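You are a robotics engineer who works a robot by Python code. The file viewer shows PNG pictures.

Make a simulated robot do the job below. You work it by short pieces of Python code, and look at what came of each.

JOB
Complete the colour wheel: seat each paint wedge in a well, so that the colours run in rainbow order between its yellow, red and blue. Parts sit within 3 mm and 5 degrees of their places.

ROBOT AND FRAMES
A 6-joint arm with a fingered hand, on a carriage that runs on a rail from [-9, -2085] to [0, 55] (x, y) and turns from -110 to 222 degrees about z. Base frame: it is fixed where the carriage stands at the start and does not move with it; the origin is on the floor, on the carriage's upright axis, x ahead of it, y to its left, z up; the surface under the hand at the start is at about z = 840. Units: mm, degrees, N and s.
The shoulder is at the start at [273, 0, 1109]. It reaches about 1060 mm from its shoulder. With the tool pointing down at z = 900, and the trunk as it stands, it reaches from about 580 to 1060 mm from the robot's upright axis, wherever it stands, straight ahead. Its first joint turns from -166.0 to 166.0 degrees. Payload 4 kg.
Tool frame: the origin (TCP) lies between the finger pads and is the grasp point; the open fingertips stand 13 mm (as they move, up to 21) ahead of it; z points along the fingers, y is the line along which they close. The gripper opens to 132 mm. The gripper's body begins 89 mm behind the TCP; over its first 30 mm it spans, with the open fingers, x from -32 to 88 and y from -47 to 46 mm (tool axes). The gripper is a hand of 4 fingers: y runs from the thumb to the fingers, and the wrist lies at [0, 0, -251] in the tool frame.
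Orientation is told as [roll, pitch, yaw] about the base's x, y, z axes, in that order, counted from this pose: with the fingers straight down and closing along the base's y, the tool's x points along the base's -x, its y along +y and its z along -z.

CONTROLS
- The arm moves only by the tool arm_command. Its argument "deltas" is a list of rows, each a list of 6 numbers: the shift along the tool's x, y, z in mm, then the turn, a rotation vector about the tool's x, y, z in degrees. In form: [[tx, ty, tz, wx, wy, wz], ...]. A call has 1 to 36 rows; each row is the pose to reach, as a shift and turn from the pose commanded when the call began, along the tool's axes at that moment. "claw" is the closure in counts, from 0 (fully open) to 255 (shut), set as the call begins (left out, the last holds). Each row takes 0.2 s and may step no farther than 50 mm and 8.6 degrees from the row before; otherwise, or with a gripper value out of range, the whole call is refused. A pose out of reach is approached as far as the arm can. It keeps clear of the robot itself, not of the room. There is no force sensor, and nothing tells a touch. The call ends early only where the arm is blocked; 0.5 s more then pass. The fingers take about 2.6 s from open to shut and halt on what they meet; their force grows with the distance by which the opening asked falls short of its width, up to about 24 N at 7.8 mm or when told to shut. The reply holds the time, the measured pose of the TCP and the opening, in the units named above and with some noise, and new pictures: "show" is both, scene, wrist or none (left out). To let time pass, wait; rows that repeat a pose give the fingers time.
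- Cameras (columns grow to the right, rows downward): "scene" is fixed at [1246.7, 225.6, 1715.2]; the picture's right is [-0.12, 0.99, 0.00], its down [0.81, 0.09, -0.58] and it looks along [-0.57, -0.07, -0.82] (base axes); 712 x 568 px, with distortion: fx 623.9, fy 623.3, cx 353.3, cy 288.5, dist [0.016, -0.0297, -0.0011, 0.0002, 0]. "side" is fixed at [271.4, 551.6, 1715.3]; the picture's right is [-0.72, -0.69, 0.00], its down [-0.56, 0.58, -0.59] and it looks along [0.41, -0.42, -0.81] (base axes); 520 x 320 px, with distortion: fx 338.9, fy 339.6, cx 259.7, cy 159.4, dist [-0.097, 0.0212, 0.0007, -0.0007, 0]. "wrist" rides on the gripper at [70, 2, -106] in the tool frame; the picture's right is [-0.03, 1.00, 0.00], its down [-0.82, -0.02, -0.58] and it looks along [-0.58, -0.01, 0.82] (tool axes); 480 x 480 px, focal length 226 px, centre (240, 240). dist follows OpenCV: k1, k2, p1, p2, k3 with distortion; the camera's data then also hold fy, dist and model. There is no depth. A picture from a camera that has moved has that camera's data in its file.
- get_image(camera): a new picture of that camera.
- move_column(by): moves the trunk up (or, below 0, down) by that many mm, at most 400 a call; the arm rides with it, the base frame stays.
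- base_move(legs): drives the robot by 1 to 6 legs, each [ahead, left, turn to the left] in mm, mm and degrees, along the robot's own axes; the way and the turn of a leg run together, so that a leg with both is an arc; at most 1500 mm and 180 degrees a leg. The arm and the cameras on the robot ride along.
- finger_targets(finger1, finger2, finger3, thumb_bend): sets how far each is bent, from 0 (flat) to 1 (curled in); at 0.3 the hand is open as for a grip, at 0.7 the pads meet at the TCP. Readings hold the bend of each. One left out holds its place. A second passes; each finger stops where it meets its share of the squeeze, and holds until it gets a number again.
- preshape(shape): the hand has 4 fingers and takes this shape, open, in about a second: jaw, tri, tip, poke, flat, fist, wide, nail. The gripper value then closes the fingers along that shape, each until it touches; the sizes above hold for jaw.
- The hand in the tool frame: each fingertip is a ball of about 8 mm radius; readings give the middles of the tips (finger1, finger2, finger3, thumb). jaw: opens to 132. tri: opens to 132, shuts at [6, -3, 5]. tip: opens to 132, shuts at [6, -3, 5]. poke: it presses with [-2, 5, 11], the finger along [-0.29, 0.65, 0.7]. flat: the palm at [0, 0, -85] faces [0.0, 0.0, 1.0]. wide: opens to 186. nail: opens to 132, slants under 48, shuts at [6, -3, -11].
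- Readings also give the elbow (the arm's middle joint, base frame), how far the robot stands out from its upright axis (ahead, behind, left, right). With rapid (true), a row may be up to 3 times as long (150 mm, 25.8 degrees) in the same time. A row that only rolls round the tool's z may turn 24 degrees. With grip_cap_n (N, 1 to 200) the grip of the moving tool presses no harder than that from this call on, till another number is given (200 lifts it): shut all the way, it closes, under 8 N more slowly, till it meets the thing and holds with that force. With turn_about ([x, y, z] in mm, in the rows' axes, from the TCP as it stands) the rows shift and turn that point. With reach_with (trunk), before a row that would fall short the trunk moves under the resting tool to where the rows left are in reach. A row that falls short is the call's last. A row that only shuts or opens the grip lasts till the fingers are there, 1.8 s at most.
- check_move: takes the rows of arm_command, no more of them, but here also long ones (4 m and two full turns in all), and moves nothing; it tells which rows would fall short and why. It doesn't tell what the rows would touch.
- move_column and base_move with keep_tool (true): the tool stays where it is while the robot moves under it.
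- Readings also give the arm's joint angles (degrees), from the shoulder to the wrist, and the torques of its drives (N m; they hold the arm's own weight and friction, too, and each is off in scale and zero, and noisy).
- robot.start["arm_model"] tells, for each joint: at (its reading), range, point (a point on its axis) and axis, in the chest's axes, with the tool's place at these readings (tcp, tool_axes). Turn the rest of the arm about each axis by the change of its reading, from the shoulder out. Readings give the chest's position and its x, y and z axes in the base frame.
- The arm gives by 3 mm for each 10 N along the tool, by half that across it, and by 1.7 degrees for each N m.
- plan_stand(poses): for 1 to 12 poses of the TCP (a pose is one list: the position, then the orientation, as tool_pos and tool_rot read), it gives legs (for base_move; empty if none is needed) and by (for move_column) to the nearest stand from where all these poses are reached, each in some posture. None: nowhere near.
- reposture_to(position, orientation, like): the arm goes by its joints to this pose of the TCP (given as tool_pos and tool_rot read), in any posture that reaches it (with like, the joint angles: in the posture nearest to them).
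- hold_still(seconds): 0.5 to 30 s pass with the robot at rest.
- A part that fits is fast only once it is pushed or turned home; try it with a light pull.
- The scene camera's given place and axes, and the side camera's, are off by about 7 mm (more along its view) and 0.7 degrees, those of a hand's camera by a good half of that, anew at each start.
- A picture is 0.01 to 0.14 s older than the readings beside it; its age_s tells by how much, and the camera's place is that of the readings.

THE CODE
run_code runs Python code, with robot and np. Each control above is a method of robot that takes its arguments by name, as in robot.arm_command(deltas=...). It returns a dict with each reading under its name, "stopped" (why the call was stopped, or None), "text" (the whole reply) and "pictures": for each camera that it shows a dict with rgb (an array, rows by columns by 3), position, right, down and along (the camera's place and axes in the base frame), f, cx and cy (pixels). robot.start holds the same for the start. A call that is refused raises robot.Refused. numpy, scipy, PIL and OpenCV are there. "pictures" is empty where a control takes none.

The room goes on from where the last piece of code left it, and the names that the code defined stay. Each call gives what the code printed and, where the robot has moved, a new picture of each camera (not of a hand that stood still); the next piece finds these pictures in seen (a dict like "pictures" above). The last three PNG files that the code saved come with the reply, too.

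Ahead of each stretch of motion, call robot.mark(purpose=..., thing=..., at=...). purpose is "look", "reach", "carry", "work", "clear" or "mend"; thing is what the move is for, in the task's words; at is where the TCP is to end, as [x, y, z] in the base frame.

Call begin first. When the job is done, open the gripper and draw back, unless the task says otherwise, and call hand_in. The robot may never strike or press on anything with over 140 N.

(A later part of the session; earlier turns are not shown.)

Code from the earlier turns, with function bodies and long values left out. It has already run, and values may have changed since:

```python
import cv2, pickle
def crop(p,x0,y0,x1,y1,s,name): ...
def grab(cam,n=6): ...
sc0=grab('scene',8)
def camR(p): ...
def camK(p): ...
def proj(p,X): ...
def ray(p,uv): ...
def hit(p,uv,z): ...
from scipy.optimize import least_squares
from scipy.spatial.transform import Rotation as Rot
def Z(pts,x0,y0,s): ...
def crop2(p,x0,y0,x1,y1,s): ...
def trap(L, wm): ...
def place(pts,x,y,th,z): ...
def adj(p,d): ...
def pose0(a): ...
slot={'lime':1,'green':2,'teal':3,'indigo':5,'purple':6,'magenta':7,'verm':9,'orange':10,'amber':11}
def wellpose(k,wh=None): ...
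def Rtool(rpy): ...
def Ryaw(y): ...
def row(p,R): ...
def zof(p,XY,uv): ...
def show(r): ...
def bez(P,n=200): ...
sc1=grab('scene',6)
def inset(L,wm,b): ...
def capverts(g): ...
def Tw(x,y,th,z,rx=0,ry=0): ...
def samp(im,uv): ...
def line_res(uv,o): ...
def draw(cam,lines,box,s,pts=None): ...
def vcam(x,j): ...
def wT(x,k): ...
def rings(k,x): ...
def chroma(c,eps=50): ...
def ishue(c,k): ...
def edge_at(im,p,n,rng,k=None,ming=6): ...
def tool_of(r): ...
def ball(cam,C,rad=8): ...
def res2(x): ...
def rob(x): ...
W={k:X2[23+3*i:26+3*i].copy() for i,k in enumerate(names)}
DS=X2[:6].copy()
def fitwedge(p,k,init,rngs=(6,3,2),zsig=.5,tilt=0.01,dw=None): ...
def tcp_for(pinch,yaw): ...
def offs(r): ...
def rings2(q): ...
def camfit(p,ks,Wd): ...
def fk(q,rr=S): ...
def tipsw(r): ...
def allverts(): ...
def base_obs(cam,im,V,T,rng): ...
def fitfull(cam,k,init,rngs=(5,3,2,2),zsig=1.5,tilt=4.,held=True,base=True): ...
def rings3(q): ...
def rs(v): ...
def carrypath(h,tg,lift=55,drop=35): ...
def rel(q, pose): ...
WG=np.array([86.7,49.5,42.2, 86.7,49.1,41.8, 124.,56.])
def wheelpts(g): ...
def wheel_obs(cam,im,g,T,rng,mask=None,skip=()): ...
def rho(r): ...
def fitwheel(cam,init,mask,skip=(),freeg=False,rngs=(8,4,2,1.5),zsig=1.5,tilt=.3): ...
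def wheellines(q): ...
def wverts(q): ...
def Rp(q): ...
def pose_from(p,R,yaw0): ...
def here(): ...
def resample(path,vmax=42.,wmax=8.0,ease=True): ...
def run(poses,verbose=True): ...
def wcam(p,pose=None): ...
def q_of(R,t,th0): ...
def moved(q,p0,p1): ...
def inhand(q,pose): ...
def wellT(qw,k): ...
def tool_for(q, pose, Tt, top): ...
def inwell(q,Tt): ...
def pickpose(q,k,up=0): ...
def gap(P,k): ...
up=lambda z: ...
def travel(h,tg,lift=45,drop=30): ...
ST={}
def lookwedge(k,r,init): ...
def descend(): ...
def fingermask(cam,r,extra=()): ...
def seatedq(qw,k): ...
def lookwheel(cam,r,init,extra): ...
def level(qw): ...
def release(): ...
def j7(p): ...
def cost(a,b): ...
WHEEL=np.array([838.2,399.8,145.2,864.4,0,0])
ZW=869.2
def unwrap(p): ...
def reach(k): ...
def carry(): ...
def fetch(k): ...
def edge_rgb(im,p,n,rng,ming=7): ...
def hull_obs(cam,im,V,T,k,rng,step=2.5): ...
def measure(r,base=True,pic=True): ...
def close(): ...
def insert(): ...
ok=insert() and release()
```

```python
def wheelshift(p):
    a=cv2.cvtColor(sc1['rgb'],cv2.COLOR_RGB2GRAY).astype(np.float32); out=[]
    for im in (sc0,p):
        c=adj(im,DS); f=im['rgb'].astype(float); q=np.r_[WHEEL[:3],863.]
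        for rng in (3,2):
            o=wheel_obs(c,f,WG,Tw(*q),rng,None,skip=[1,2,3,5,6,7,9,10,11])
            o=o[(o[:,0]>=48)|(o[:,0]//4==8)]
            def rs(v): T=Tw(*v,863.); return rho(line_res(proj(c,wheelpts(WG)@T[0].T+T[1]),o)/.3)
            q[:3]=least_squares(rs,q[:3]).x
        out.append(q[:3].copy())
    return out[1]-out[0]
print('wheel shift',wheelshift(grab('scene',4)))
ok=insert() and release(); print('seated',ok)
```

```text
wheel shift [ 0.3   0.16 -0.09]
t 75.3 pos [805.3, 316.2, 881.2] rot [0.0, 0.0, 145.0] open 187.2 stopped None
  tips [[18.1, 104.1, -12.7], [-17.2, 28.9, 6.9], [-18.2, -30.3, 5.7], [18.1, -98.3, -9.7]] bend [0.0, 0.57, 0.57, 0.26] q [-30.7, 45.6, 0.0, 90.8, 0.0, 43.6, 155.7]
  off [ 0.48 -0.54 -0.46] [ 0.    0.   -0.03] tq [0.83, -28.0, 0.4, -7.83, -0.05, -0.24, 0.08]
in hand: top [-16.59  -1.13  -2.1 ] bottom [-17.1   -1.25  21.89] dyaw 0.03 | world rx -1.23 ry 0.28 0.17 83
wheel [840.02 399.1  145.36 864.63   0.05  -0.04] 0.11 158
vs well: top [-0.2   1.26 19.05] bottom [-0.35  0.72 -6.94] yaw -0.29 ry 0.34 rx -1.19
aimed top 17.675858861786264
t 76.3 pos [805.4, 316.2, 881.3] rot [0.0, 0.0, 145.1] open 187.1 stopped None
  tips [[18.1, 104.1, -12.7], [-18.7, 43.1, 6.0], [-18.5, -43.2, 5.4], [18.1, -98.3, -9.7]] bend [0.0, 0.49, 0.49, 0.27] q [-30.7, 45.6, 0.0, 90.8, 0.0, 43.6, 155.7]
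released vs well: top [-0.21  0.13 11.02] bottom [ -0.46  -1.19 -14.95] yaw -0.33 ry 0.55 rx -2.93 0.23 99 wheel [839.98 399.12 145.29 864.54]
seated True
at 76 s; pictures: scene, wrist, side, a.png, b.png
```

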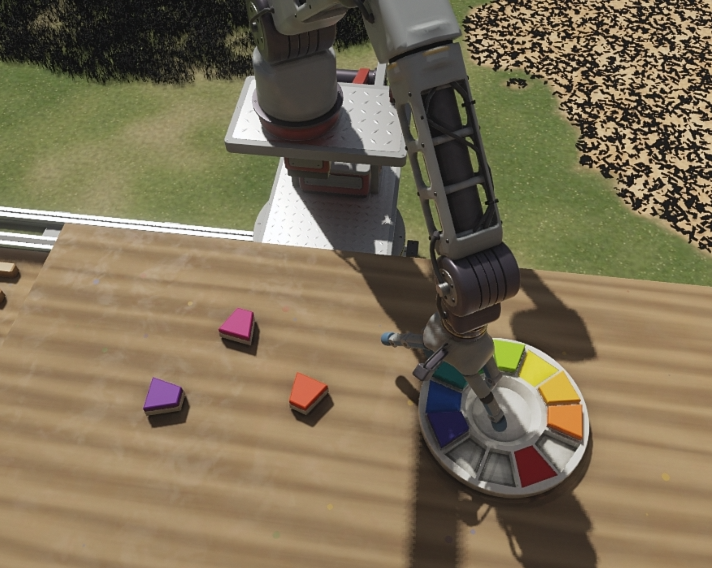

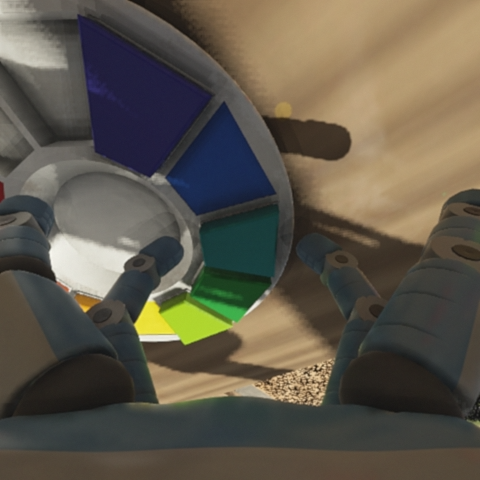

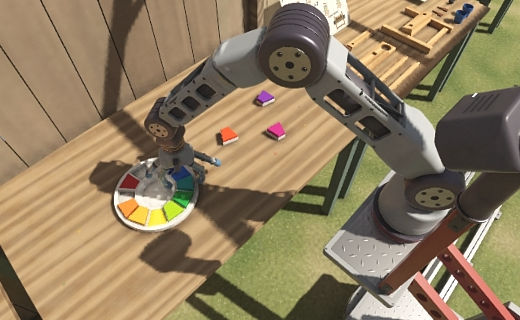

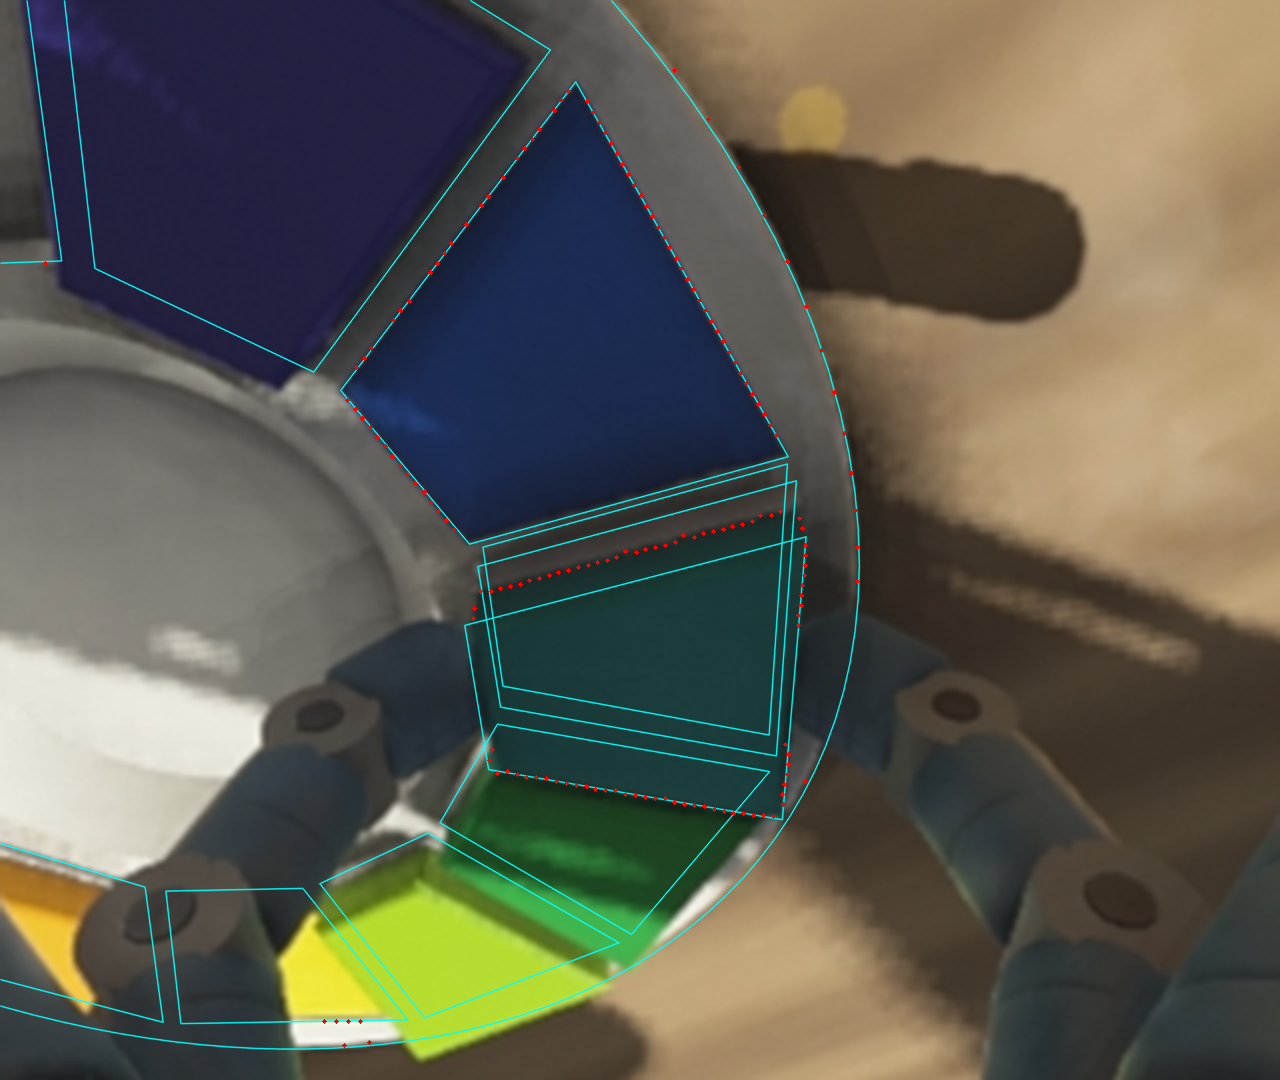

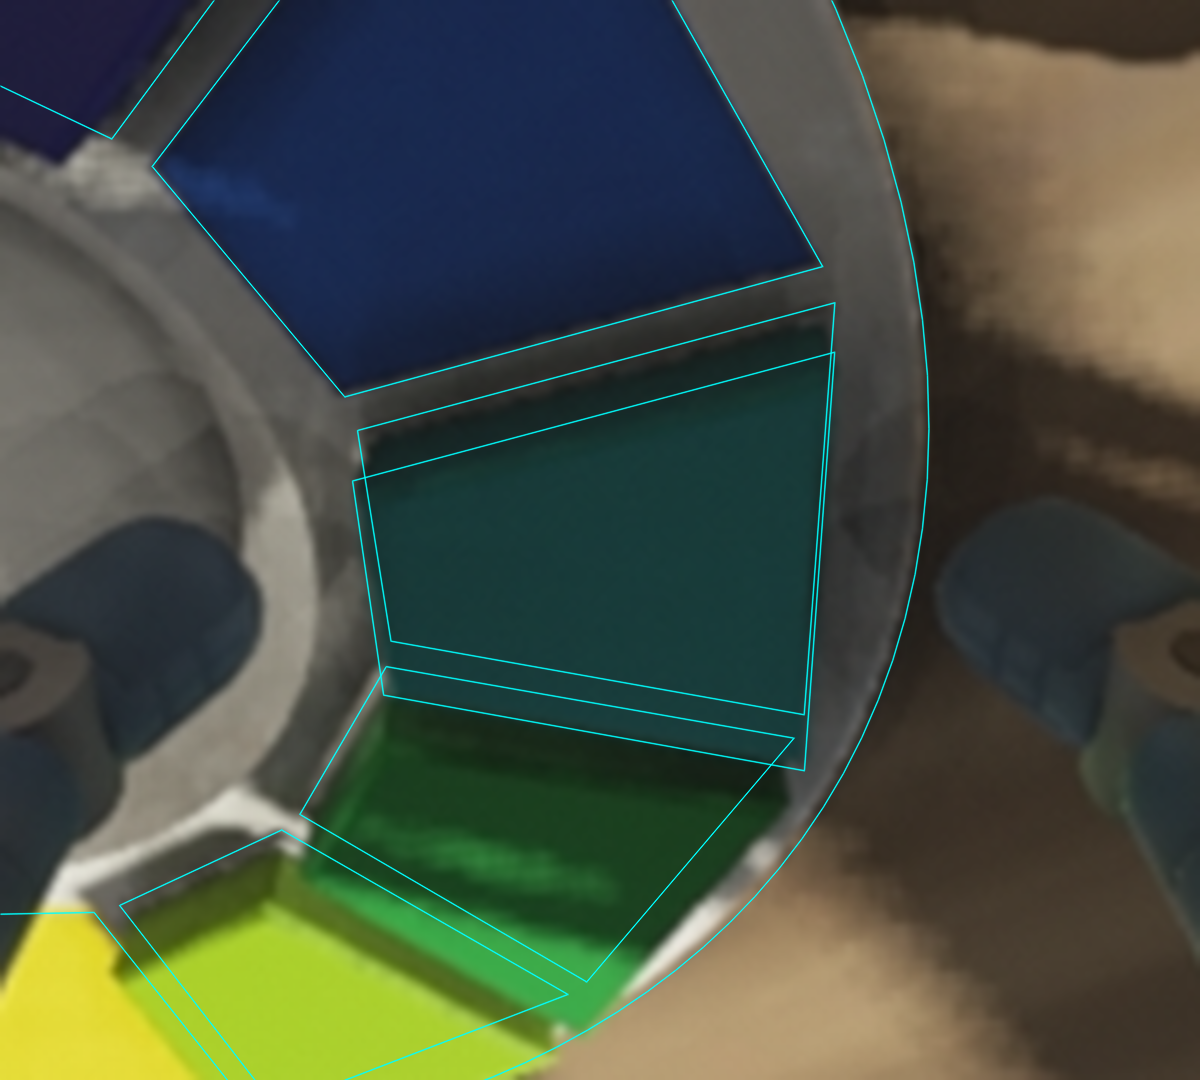

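```python
GRIP=np.array([-18,-0.3,-1.1])
def insert():
    k=ST['k']; h=here(); q=ST['q'].copy(); Tt=wellT(ST['qw'],k); T=Tw(*q)
    e=Rot.from_matrix(Tt[0].T@T[0]).as_euler('ZYX',degrees=True)
    if np.hypot(e[1],e[2])<2.5:
        low=T[1]+T[0]@[0,0,-12]; q=np.array([low[0],low[1],q[2],low[2]+12,0,0]); Tt=(Tw(0,0,ST['qw'][2]+30*slot[k],0)[0],Tt[1])
    under=ST['q'][3]-tipsw(ST['r'])[1:3,2].mean()+8
    top=max(13.5,under+0.6)
    a=tool_for(q,h,Tt,29.5); b=tool_for(q,h,Tt,top)
    f=h+(a-h)*np.array([.8,.8,.35,.8,.8,.8])
    r=run(np.array([f,a,a+(b-a)*.3,a+(b-a)*.62,a+(b-a)*.88,b]))
    ok=measure(r,base=False)
    Tt=wellT(ST['qw'],k); d=(Tw(*ST['q'])[1]-Tt[1])@Tt[0]; print('aimed top',top)
    return ok and d[2]<top+2.5 and np.hypot(*d[:2])<1.8 and np.hypot(*ST['q'][4:])<3 and not r['stopped']
WHEEL=np.array([838.9,400.0,145.2,864.6,0,0])
print(fetch('purple'))
```

```text
t 79.3 pos [894.4, -104.8, 891.4] rot [-0.3, -0.2, -178.0] open 187.2 stopped None
  tips [[18.1, 104.1, -12.7], [-18.7, 43.1, 6.0], [-18.5, -43.2, 5.4], [18.1, -98.3, -9.7]] bend [0.0, 0.49, 0.49, 0.26] q [9.7, 45.9, 0.0, 88.0, 0.3, 46.3, 78.2]
  off [ 1.04 -1.26 -2.7 ] [0.29 0.21 0.21] tq [0.55, -28.75, 0.27, -8.29, 0.11, -0.17, 0.14]
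wedge [ 876.82 -101.51  -88.93  869.37   -0.38   -0.1 ] expected [ 875.36 -103.8   -88.21  869.2 ] resid 0.1882716227421803 132
before closing in hand: top [-17.97  -0.23  -0.39] bottom [-18.32  -0.18  23.61] dyaw -0.02 | world rx -0.83 ry -0.12 0.28253256603683785 154
tips [[-18.3, 29.1, 5.9], [-17.7, -29.1, 6.1]]
gripped in hand: top [-17.99  -0.78   0.31] bottom [-18.75  -0.77  24.3 ] dyaw -0.25 | world rx -1.81 ry -0.02 0.192152912212618 135
t 85.0 pos [920.4, 363.7, 899.2] rot [0.1, 0.0, -124.5] open 187.2 stopped None
  tips [[18.1, 104.1, -12.7], [-18.3, 29.1, 5.9], [-18.6, -29.0, 5.2], [18.1, -98.3, -9.7]] bend [0.0, 0.57, 0.57, 0.26] q [-29.4, 60.6, 0.0, 55.8, -0.1, 63.5, 64.0]
  off [-0.59 -1.16 -2.21] [-0.06 -0.08  0.05] tq [0.76, -33.2, 0.33, -9.37, 0.24, -0.15, 0.0]
in hand: top [-18.32  -0.67   0.38] bottom [-18.61  -0.56  24.38] dyaw 0.02 | world rx -0.70 ry -0.25 0.17 121
wheel [839.6  401.08 145.26 865.78  -0.09  -0.21] 0.25 373
vs well: top [ 0.02 -1.64 35.58] bottom [ 0.23 -2.    9.58] yaw 0.22 ry -0.46 rx -0.79
True
at 85 s; pictures: scene, wrist, side, a.png
```

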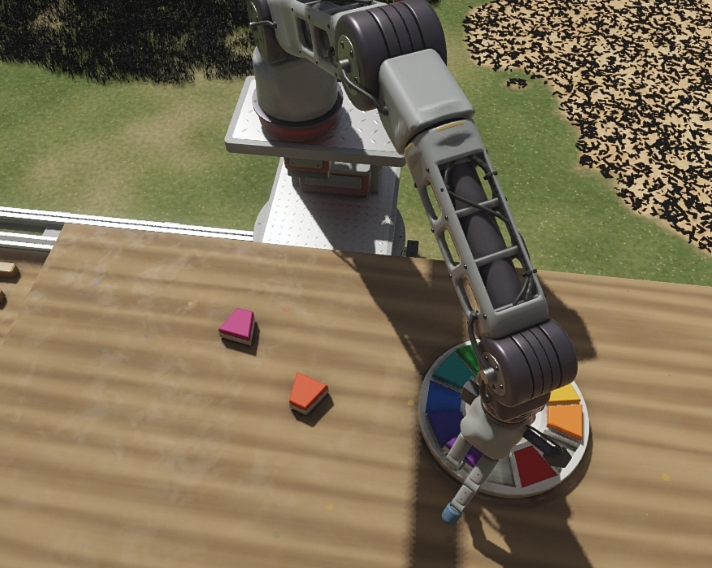

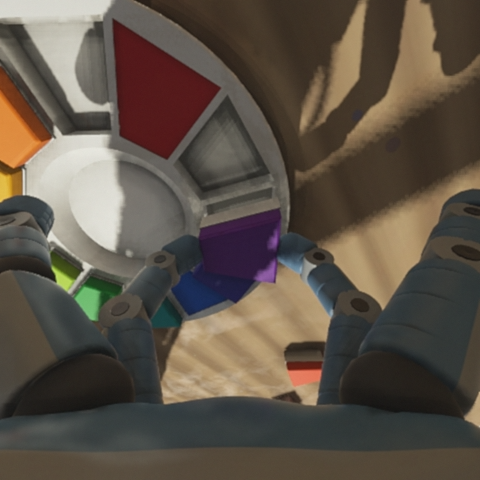

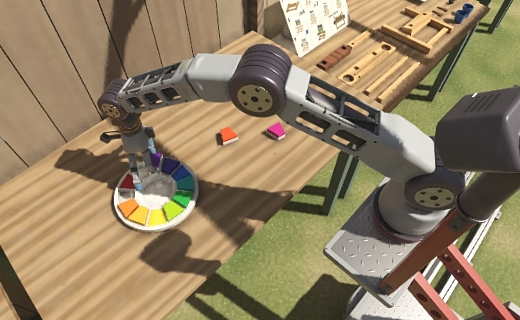

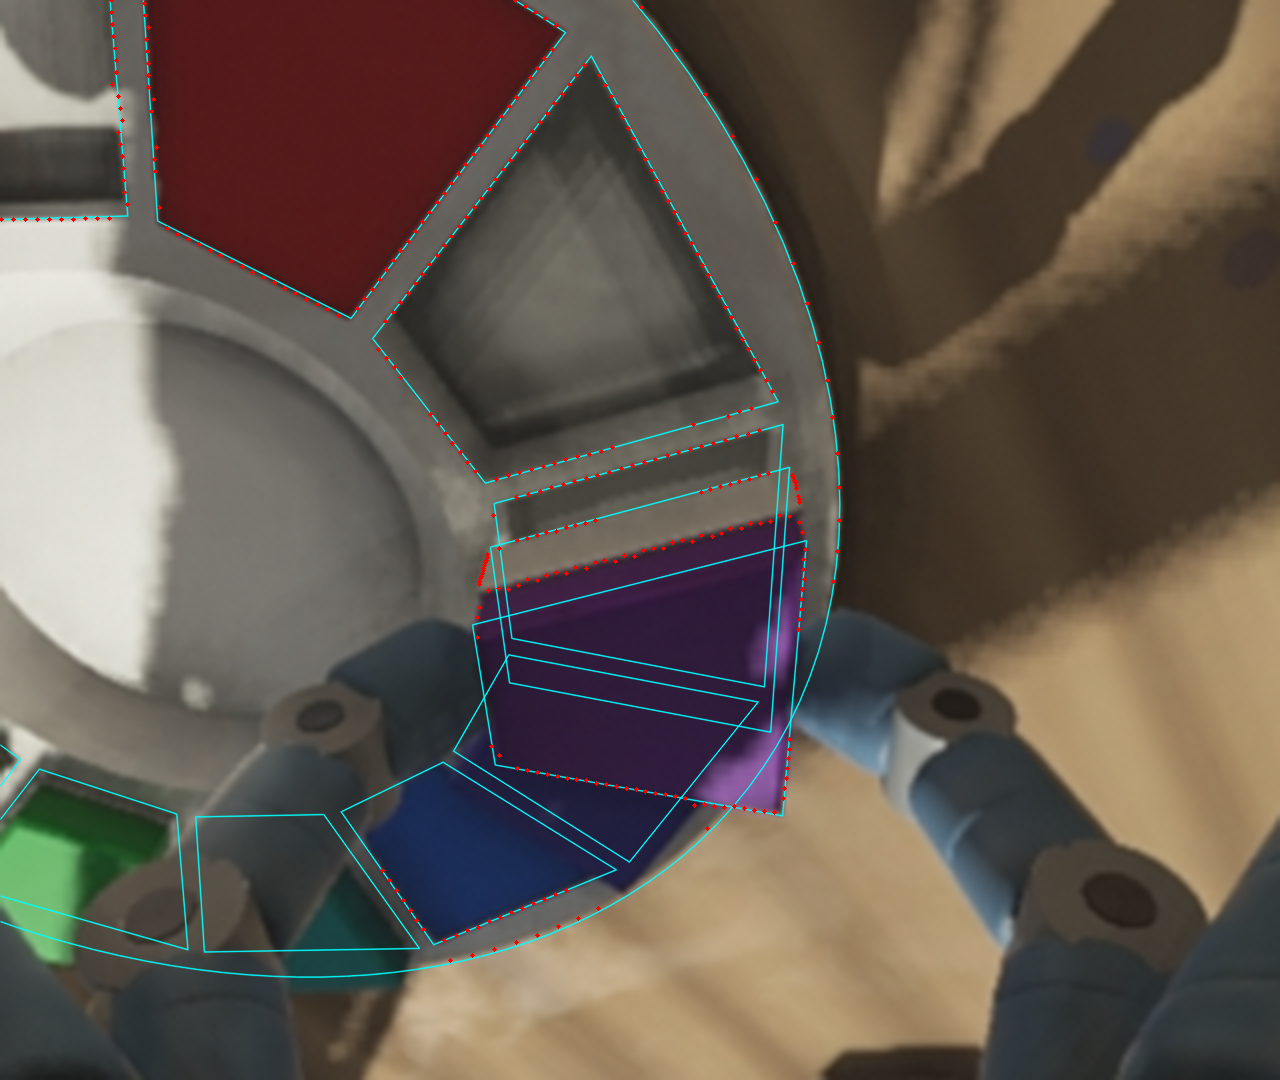

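```python
ok=insert() and release(); print('seated',ok)
WHEEL=np.array([838.8,400.8,145.2,865.4,0,0])
if ok: print(fetch('magenta'))
```

```text
t 86.5 pos [923.3, 366.0, 878.2] rot [0.1, 0.1, -124.6] open 187.2 stopped None
  tips [[18.1, 104.1, -12.7], [-18.3, 29.1, 5.9], [-18.6, -29.0, 5.2], [18.1, -98.3, -9.7]] bend [0.0, 0.57, 0.57, 0.26] q [-29.4, 62.3, 0.0, 55.6, -0.1, 62.0, 64.1]
  off [ 1.37 -0.45 -1.4 ] [ 0.03 -0.14  0.16] tq [0.53, -32.71, 0.44, -9.22, 0.11, -0.19, 0.05]
in hand: top [-18.01  -0.79  -0.03] bottom [-18.43  -0.74  23.97] dyaw 0.07 | world rx -1.00 ry -0.14 0.28 80
wheel [839.57 401.54 144.96 864.62  -0.09  -0.08] 0.19 326
vs well: top [ 0.09  0.58 15.14] bottom [  0.19   0.08 -10.86] yaw 0.35 ry -0.22 rx -1.10
aimed top 13.767438139982891
t 87.5 pos [923.3, 366.0, 878.0] rot [0.1, 0.1, -124.6] open 187.1 stopped None
  tips [[18.1, 104.1, -12.7], [-18.0, 43.3, 5.0], [-18.0, -43.0, 6.4], [18.1, -98.3, -9.7]] bend [0.0, 0.49, 0.49, 0.26] q [-29.4, 62.3, 0.0, 55.6, -0.1, 61.9, 64.0]
released vs well: top [ 0.32  0.76 12.06] bottom [  0.68  -0.43 -13.91] yaw -0.07 ry -0.80 rx -2.62 0.27 102 wheel [839.61 401.54 144.94 864.85]
seated True
t 90.6 pos [740.8, -3.8, 893.5] rot [0.0, -0.1, -100.8] open 187.2 stopped None
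  tips [[18.1, 104.1, -12.7], [-18.0, 43.3, 5.0], [-18.0, -43.0, 6.4], [18.1, -98.3, -9.7]] bend [0.0, 0.49, 0.49, 0.26] q [0.5, 30.7, 0.0, 120.3, 0.0, 29.1, 10.3]
  off [ 0.21 -1.67 -0.6 ] [-0.1   0.02  0.07] tq [0.49, -21.42, 0.41, -6.63, 0.21, 0.01, 0.1]
wedge [737.41 -17.89 -11.13 869.32  -0.21  -0.  ] expected [736.9  -19.75 -10.87 869.2 ] resid 0.17077170462834573 132
before closing in hand: top [-18.56  -0.78  -0.78] bottom [-18.74  -0.82  23.22] dyaw -0.20 | world rx -0.43 ry 0.08 0.19955645786803264 157
tips [[-17.8, 28.4, 5.9], [-17.0, -28.1, 5.4]]
gripped in hand: top [-18.54  -0.32   0.01] bottom [-18.89  -0.45  24.  ] dyaw -0.29 | world rx -0.84 ry 0.30 0.2514664185214802 135
t 96.2 pos [926.8, 410.0, 901.4] rot [-0.3, -0.1, -94.3] open 187.2 stopped None
  tips [[18.1, 104.1, -12.7], [-17.8, 28.4, 5.9], [-17.0, -28.1, 5.4], [18.1, -98.3, -9.7]] bend [0.0, 0.57, 0.57, 0.26] q [-32.1, 67.0, 0.0, 42.3, 0.2, 70.9, 36.4]
  off [-0.24 -2.   -0.51] [-0.08  0.31  0.21] tq [0.79, -34.4, 0.29, -9.56, 0.26, -0.14, 0.02]
in hand: top [-18.46  -0.21   0.15] bottom [-18.89  -0.37  24.15] dyaw 0.04 | world rx -1.03 ry 0.39 0.26 105
wheel [839.14 401.7  145.3  864.32  -0.12  -0.03] 0.15 268
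vs well: top [-0.13 -0.91 37.39] bottom [-0.32 -1.43 11.4 ] yaw 0.23 ry 0.42 rx -1.16
True
at 96 s; pictures: scene, wrist, side, b.png, a.png
```

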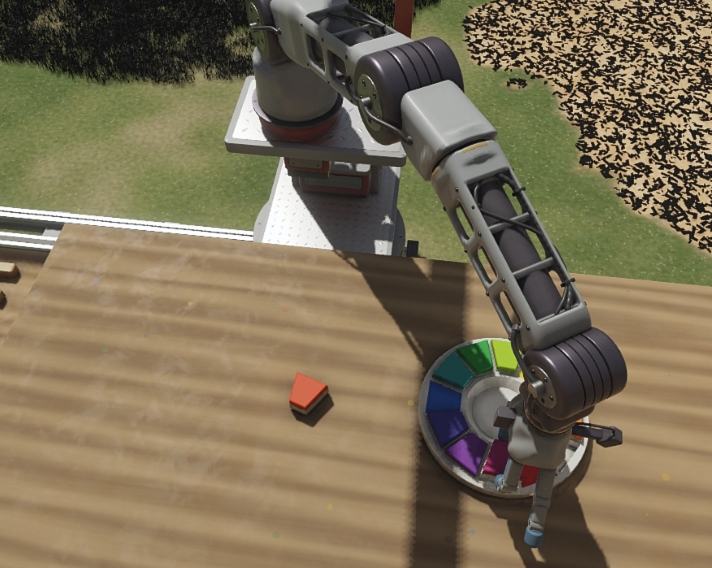

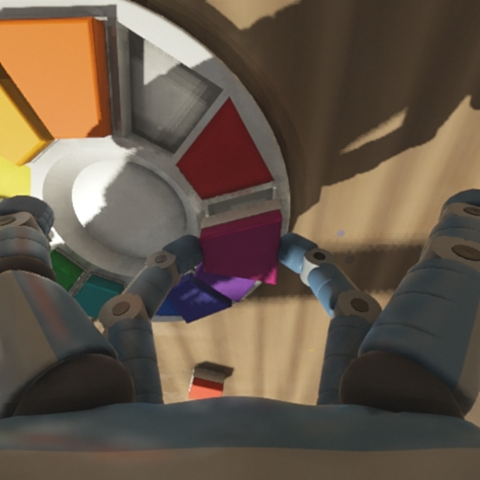

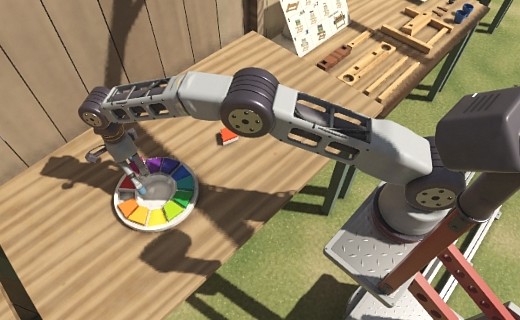

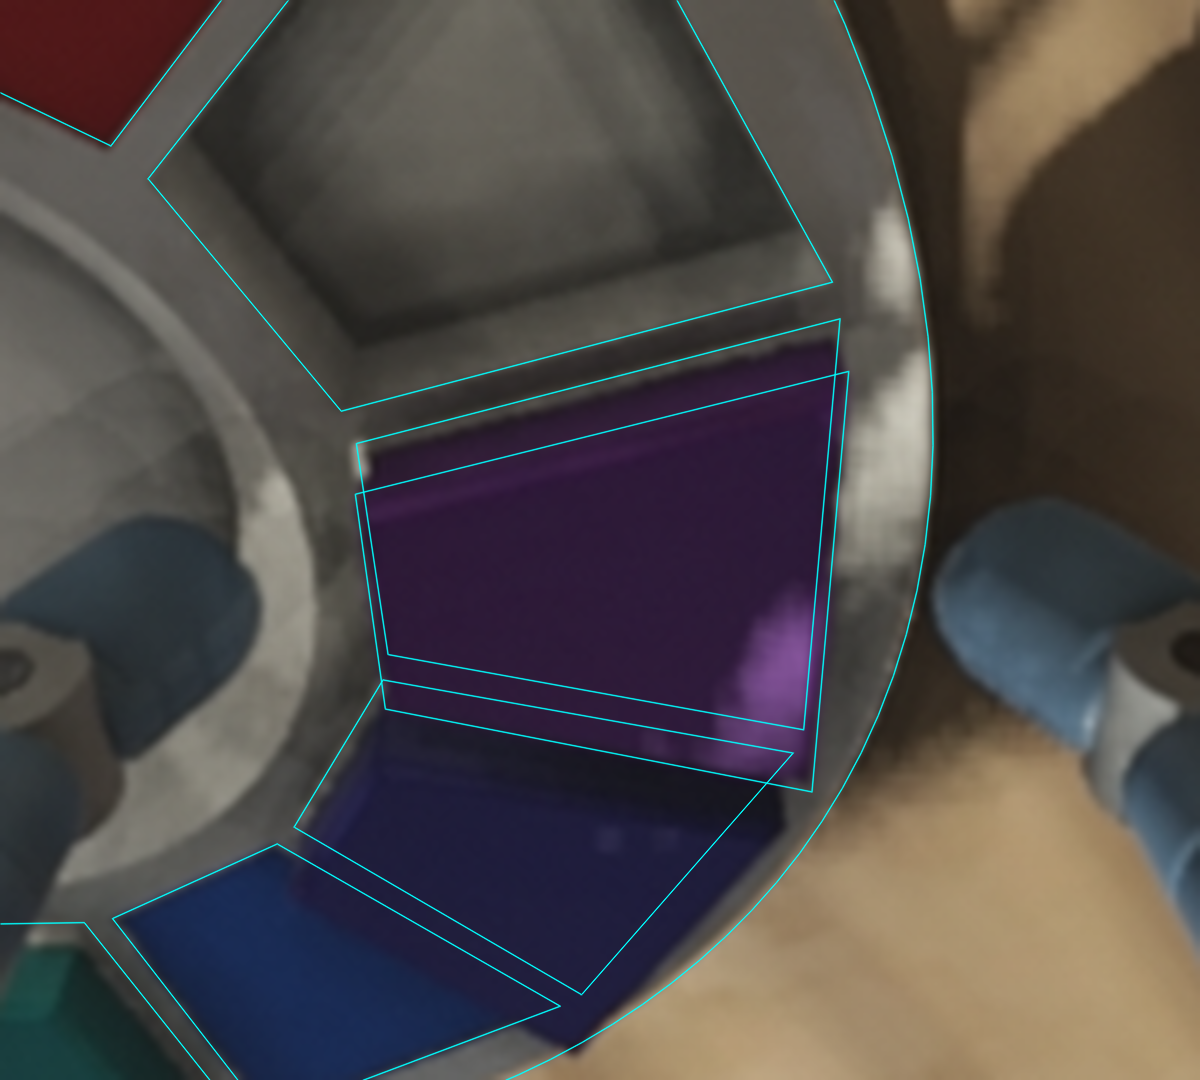

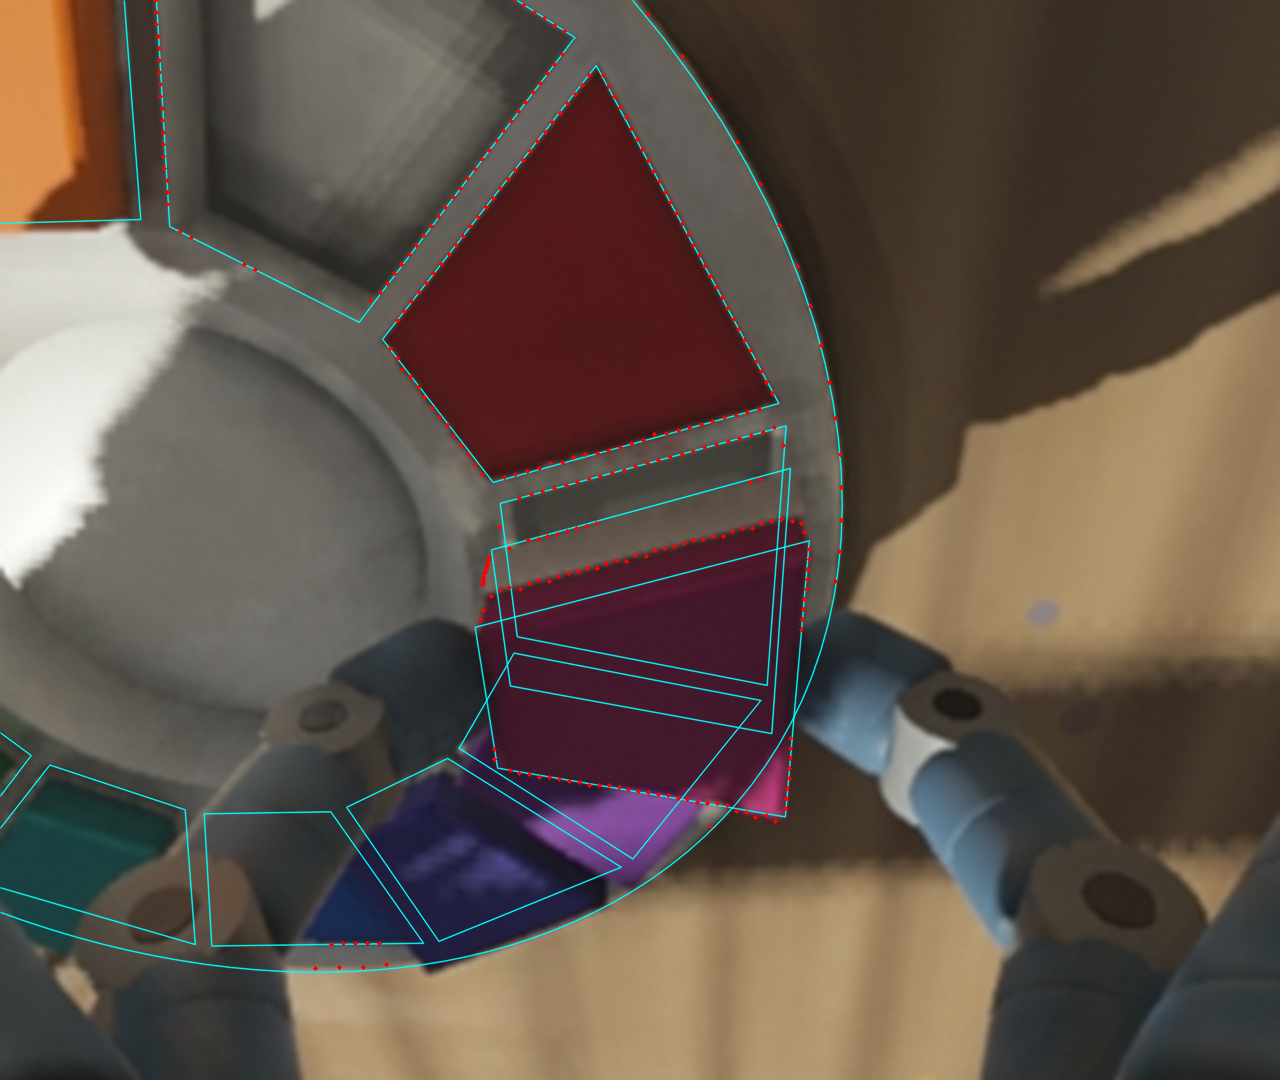

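```python
ok=insert() and release(); print('seated',ok)
WHEEL=np.array([840.3,399.3,145.2,865.0,0,0])
if ok:
    a=unwrap(pickpose([*W['verm'],ZW],'verm')); b=unwrap(pickpose(seatedq(WHEEL,'verm'),'verm'))
    pts=list(travel(here(),a+up(26),55,22)[::100][1:])+[a]+list(travel(a,b+up(24),60,34)[::30][1:])+[b,b+up(60)]
    ck=robot.check_move(deltas=[row(q[:3],Rp(q)) for q in pts])['text']; print(ck)
    if ck.startswith('every'): print(fetch('verm'))
```

```text
t 97.5 pos [928.4, 411.2, 878.4] rot [-0.2, 0.1, -94.8] open 187.2 stopped None
  tips [[18.1, 104.1, -12.7], [-17.8, 28.4, 5.9], [-17.0, -28.1, 5.4], [18.1, -98.3, -9.7]] bend [0.0, 0.57, 0.57, 0.26] q [-32.1, 68.5, 0.0, 42.6, 0.2, 69.1, 36.9]
  off [ 0.95 -1.97 -0.22] [ 0.12  0.19 -0.05] tq [0.4, -34.45, 0.25, -9.85, 0.15, -0.15, 0.05]
in hand: top [-18.76  -0.33   0.09] bottom [-18.97  -0.5   24.09] dyaw -0.28 | world rx -0.51 ry 0.42 0.2 83
wheel [839.38 401.56 145.47 864.24  -0.01  -0.01] 0.14 226
vs well: top [-0.29 -0.23 14.29] bottom [ -0.48  -0.46 -11.71] yaw -0.50 ry 0.41 rx -0.52
aimed top 14.100489469915578
t 98.6 pos [928.4, 412.5, 878.1] rot [-0.2, 0.1, -94.8] open 187.1 stopped None
  tips [[18.1, 104.1, -12.7], [-18.1, 42.8, 5.4], [-18.1, -42.9, 5.0], [18.1, -98.3, -9.7]] bend [0.0, 0.49, 0.49, 0.26] q [-32.1, 68.6, 0.0, 42.6, 0.2, 68.9, 36.9]
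released vs well: top [-0.08 -0.44 11.84] bottom [ -0.31  -1.38 -14.14] yaw -0.62 ry 0.49 rx -2.07 0.19 102 wheel [839.15 401.45 145.46 864.96]
seated True
every row is in reach
fingertips at the last pose, as now bent (base frame): [[860.0, 364.0, 948.0], [866.0, 434.0, 930.0], [915.0, 505.0, 930.0], [976.0, 530.0, 945.0]]
t 101.0 pos [853.0, 119.4, 893.2] rot [-0.1, -0.2, -108.5] open 187.2 stopped None
  tips [[18.1, 104.1, -12.7], [-18.0, 41.6, 5.3], [-18.1, -42.9, 5.0], [18.1, -98.3, -9.7]] bend [0.0, 0.49, 0.49, 0.26] q [-11.8, 41.9, 0.0, 96.4, -0.2, 41.8, 30.5]
  off [ 1.23 -1.59 -0.9 ] [-0.16  0.16  0.37] tq [0.03, -26.05, 0.28, -7.84, 0.09, -0.16, 0.13]
wedge [845.87 106.66 160.73 869.21   0.27  -0.07] expected [845.66 104.06 161.13 869.2 ] resid 0.16184099227660076 132
before closing in hand: top [-18.52  -0.42  -1.39] bottom [-18.76  -0.47  22.61] dyaw 0.11 | world rx 0.56 ry -0.12 0.18492630032381502 158
tips [[-17.6, 29.7, 5.7], [-17.9, -29.1, 6.0]]
gripped in hand: top [-18.24  -0.54  -0.82] bottom [-18.76  -0.53  23.17] dyaw 0.29 | world rx 1.24 ry 0.03 0.18439780473150344 137
t 107.1 pos [905.0, 458.7, 899.7] rot [0.1, -0.1, 144.9] open 187.2 stopped None
  tips [[18.1, 104.1, -12.7], [-17.6, 29.7, 5.7], [-17.9, -29.1, 6.0], [18.1, -98.3, -9.7]] bend [0.0, 0.57, 0.57, 0.26] q [-35.9, 68.9, 0.0, 38.4, 0.1, 72.7, 161.0]
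  off [ 0.57 -0.92 -0.98] [-0.02  0.14 -0.01] tq [0.68, -35.56, 0.43, -9.6, 0.19, -0.13, 0.06]
in hand: top [-18.18  -0.51  -0.27] bottom [-18.48  -0.49  23.72] dyaw -0.39 | world rx 0.73 ry 0.05 0.15 106
wheel [839.92 401.   145.25 864.51   0.03   0.05] 0.11 147
vs well: top [-1.23 -1.45 36.48] bottom [-1.24 -1.1  10.48] yaw -0.73 ry 0.03 rx 0.78
True
at 107 s; pictures: scene, wrist, side, b.png, a.png
```

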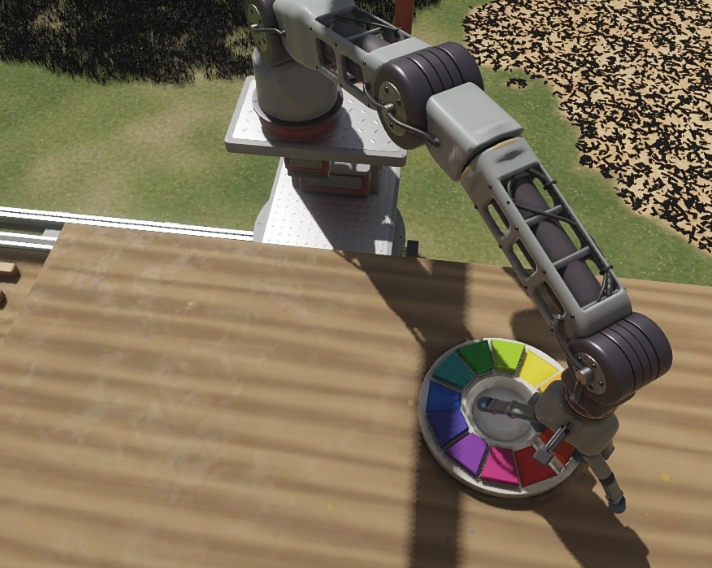

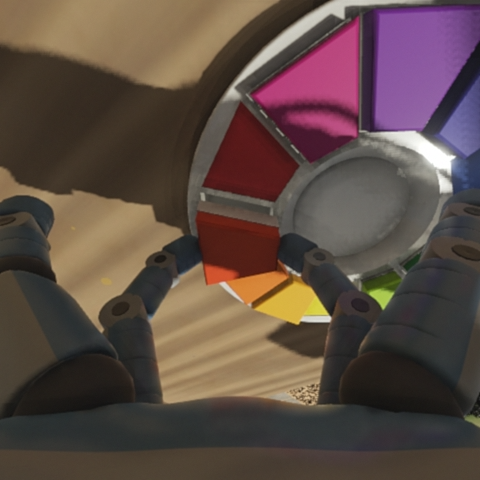

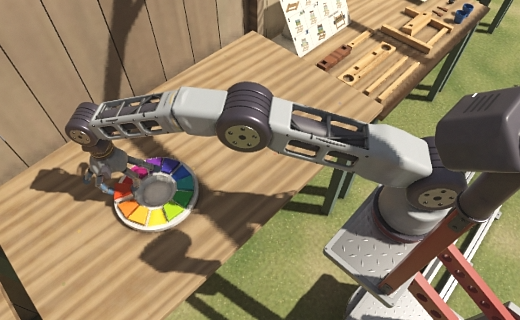

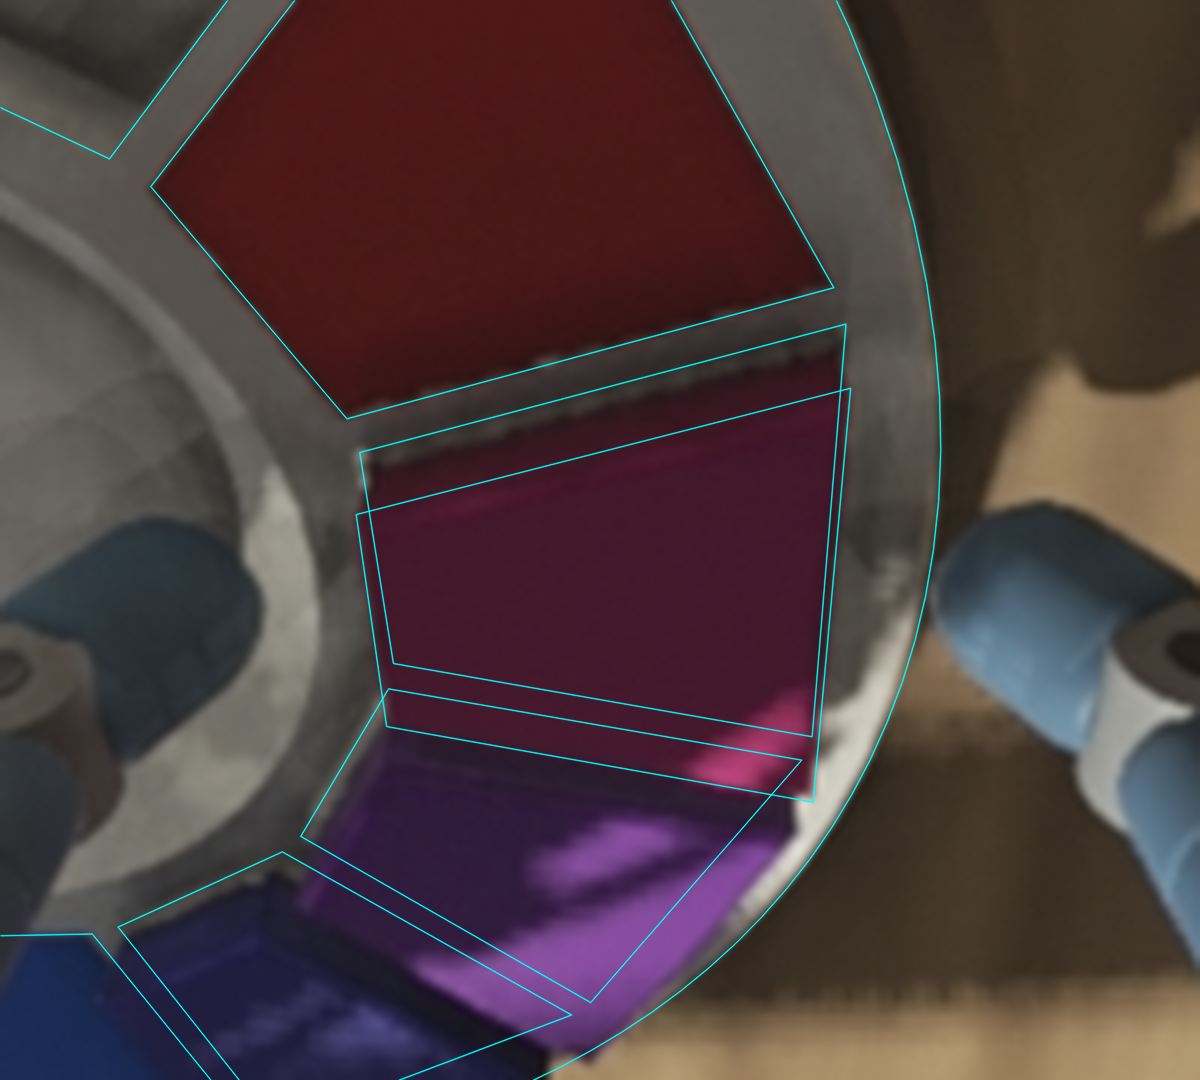

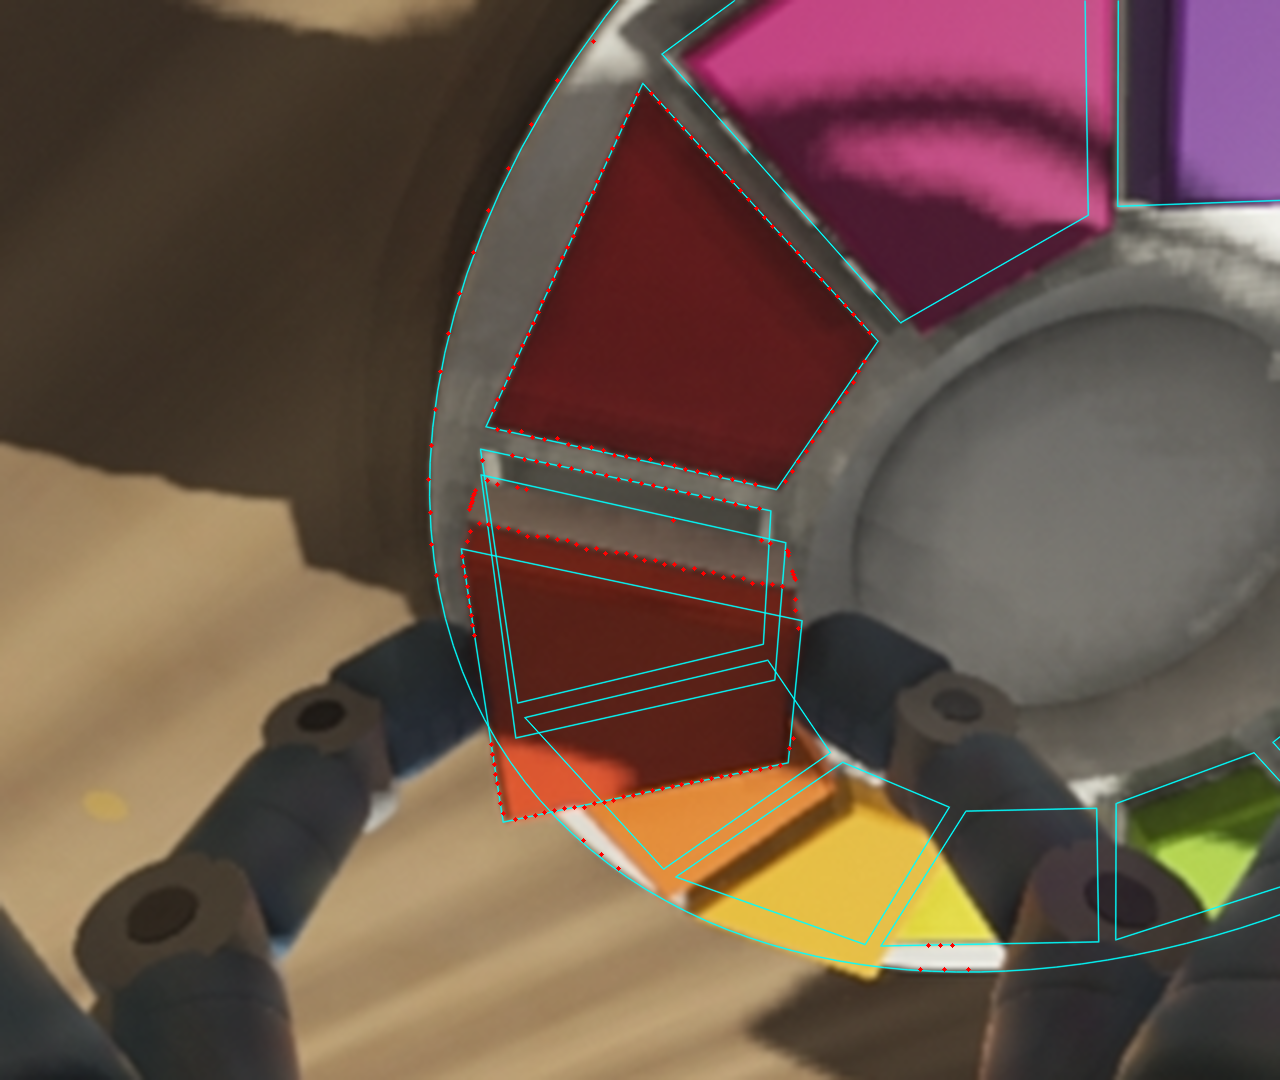

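```python
ok=insert() and release(); print('seated',ok)
if ok:
    h=here(); tg=np.r_[795,420,1030,h[3],0,0]
    robot.mark(purpose='clear',thing='red-orange paint wedge',at=[795.,420.,1030.])
    r=run(resample(bez([h,h+up(70),h+up(110)+np.r_[-25,-10,0,0,0,0],tg])))
    wF=wcam(grab('wrist',8)); scF=grab('scene',8); sdF=grab('side',4)
    crop(scF,405,325,605,510,6,'a.png'); crop(wF,60,0,420,300,4,'c.png')
```

```text
t 108.5 pos [904.4, 461.3, 878.7] rot [0.0, -0.2, 145.5] open 187.2 stopped None
  tips [[18.1, 104.1, -12.7], [-17.6, 29.7, 5.7], [-17.9, -29.1, 6.0], [18.1, -98.3, -9.7]] bend [0.0, 0.57, 0.57, 0.26] q [-36.1, 70.6, 0.0, 38.2, 0.1, 71.2, 160.6]
  off [ 0.17 -0.24 -0.22] [ 0.11  0.16 -0.14] tq [0.24, -35.28, 0.15, -9.63, 0.15, -0.31, 0.09]
in hand: top [-18.65  -0.23  -0.29] bottom [-18.78  -0.17  23.71] dyaw 0.16 | world rx 0.31 ry 0.13 0.22 64
wheel [840.25 400.02 145.56 865.13   0.03   0.08] 0.09 104
vs well: top [ 0.34  0.67 14.13] bottom [  0.29   0.84 -11.87] yaw 0.24 ry 0.09 rx 0.39
aimed top 14.724740618594387
t 109.5 pos [904.5, 461.4, 878.9] rot [-0.1, -0.2, 145.5] open 187.2 stopped None
  tips [[18.1, 104.1, -12.7], [-18.3, 42.7, 5.6], [-18.2, -43.3, 4.8], [18.1, -98.3, -9.7]] bend [0.0, 0.49, 0.49, 0.26] q [-36.1, 70.6, 0.0, 38.2, 0.1, 71.2, 160.6]
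released vs well: top [ 0.32  1.27 10.69] bottom [  0.34   2.07 -15.3 ] yaw 0.02 ry -0.04 rx 1.78 0.2 94 wheel [840.18 399.99 145.53 865.16]
seated True
t 111.4 pos [795.8, 419.3, 1028.5] rot [-0.1, -0.2, 145.5] open 187.2 stopped None
  tips [[18.1, 104.1, -12.7], [-18.3, 42.7, 5.6], [-18.2, -43.3, 4.8], [18.1, -98.3, -9.7]] bend [0.0, 0.49, 0.49, 0.26] q [-38.7, 41.5, 0.0, 73.1, 0.1, 65.3, 163.2]
  off [ 0.8 -0.7 -1.5] [ 0.2   0.11 -0.14] tq [0.95, -28.01, 0.37, -9.93, 0.21, -0.07, 0.02]
at 111 s; pictures: scene, wrist, side, b.png, a.png, c.png
```

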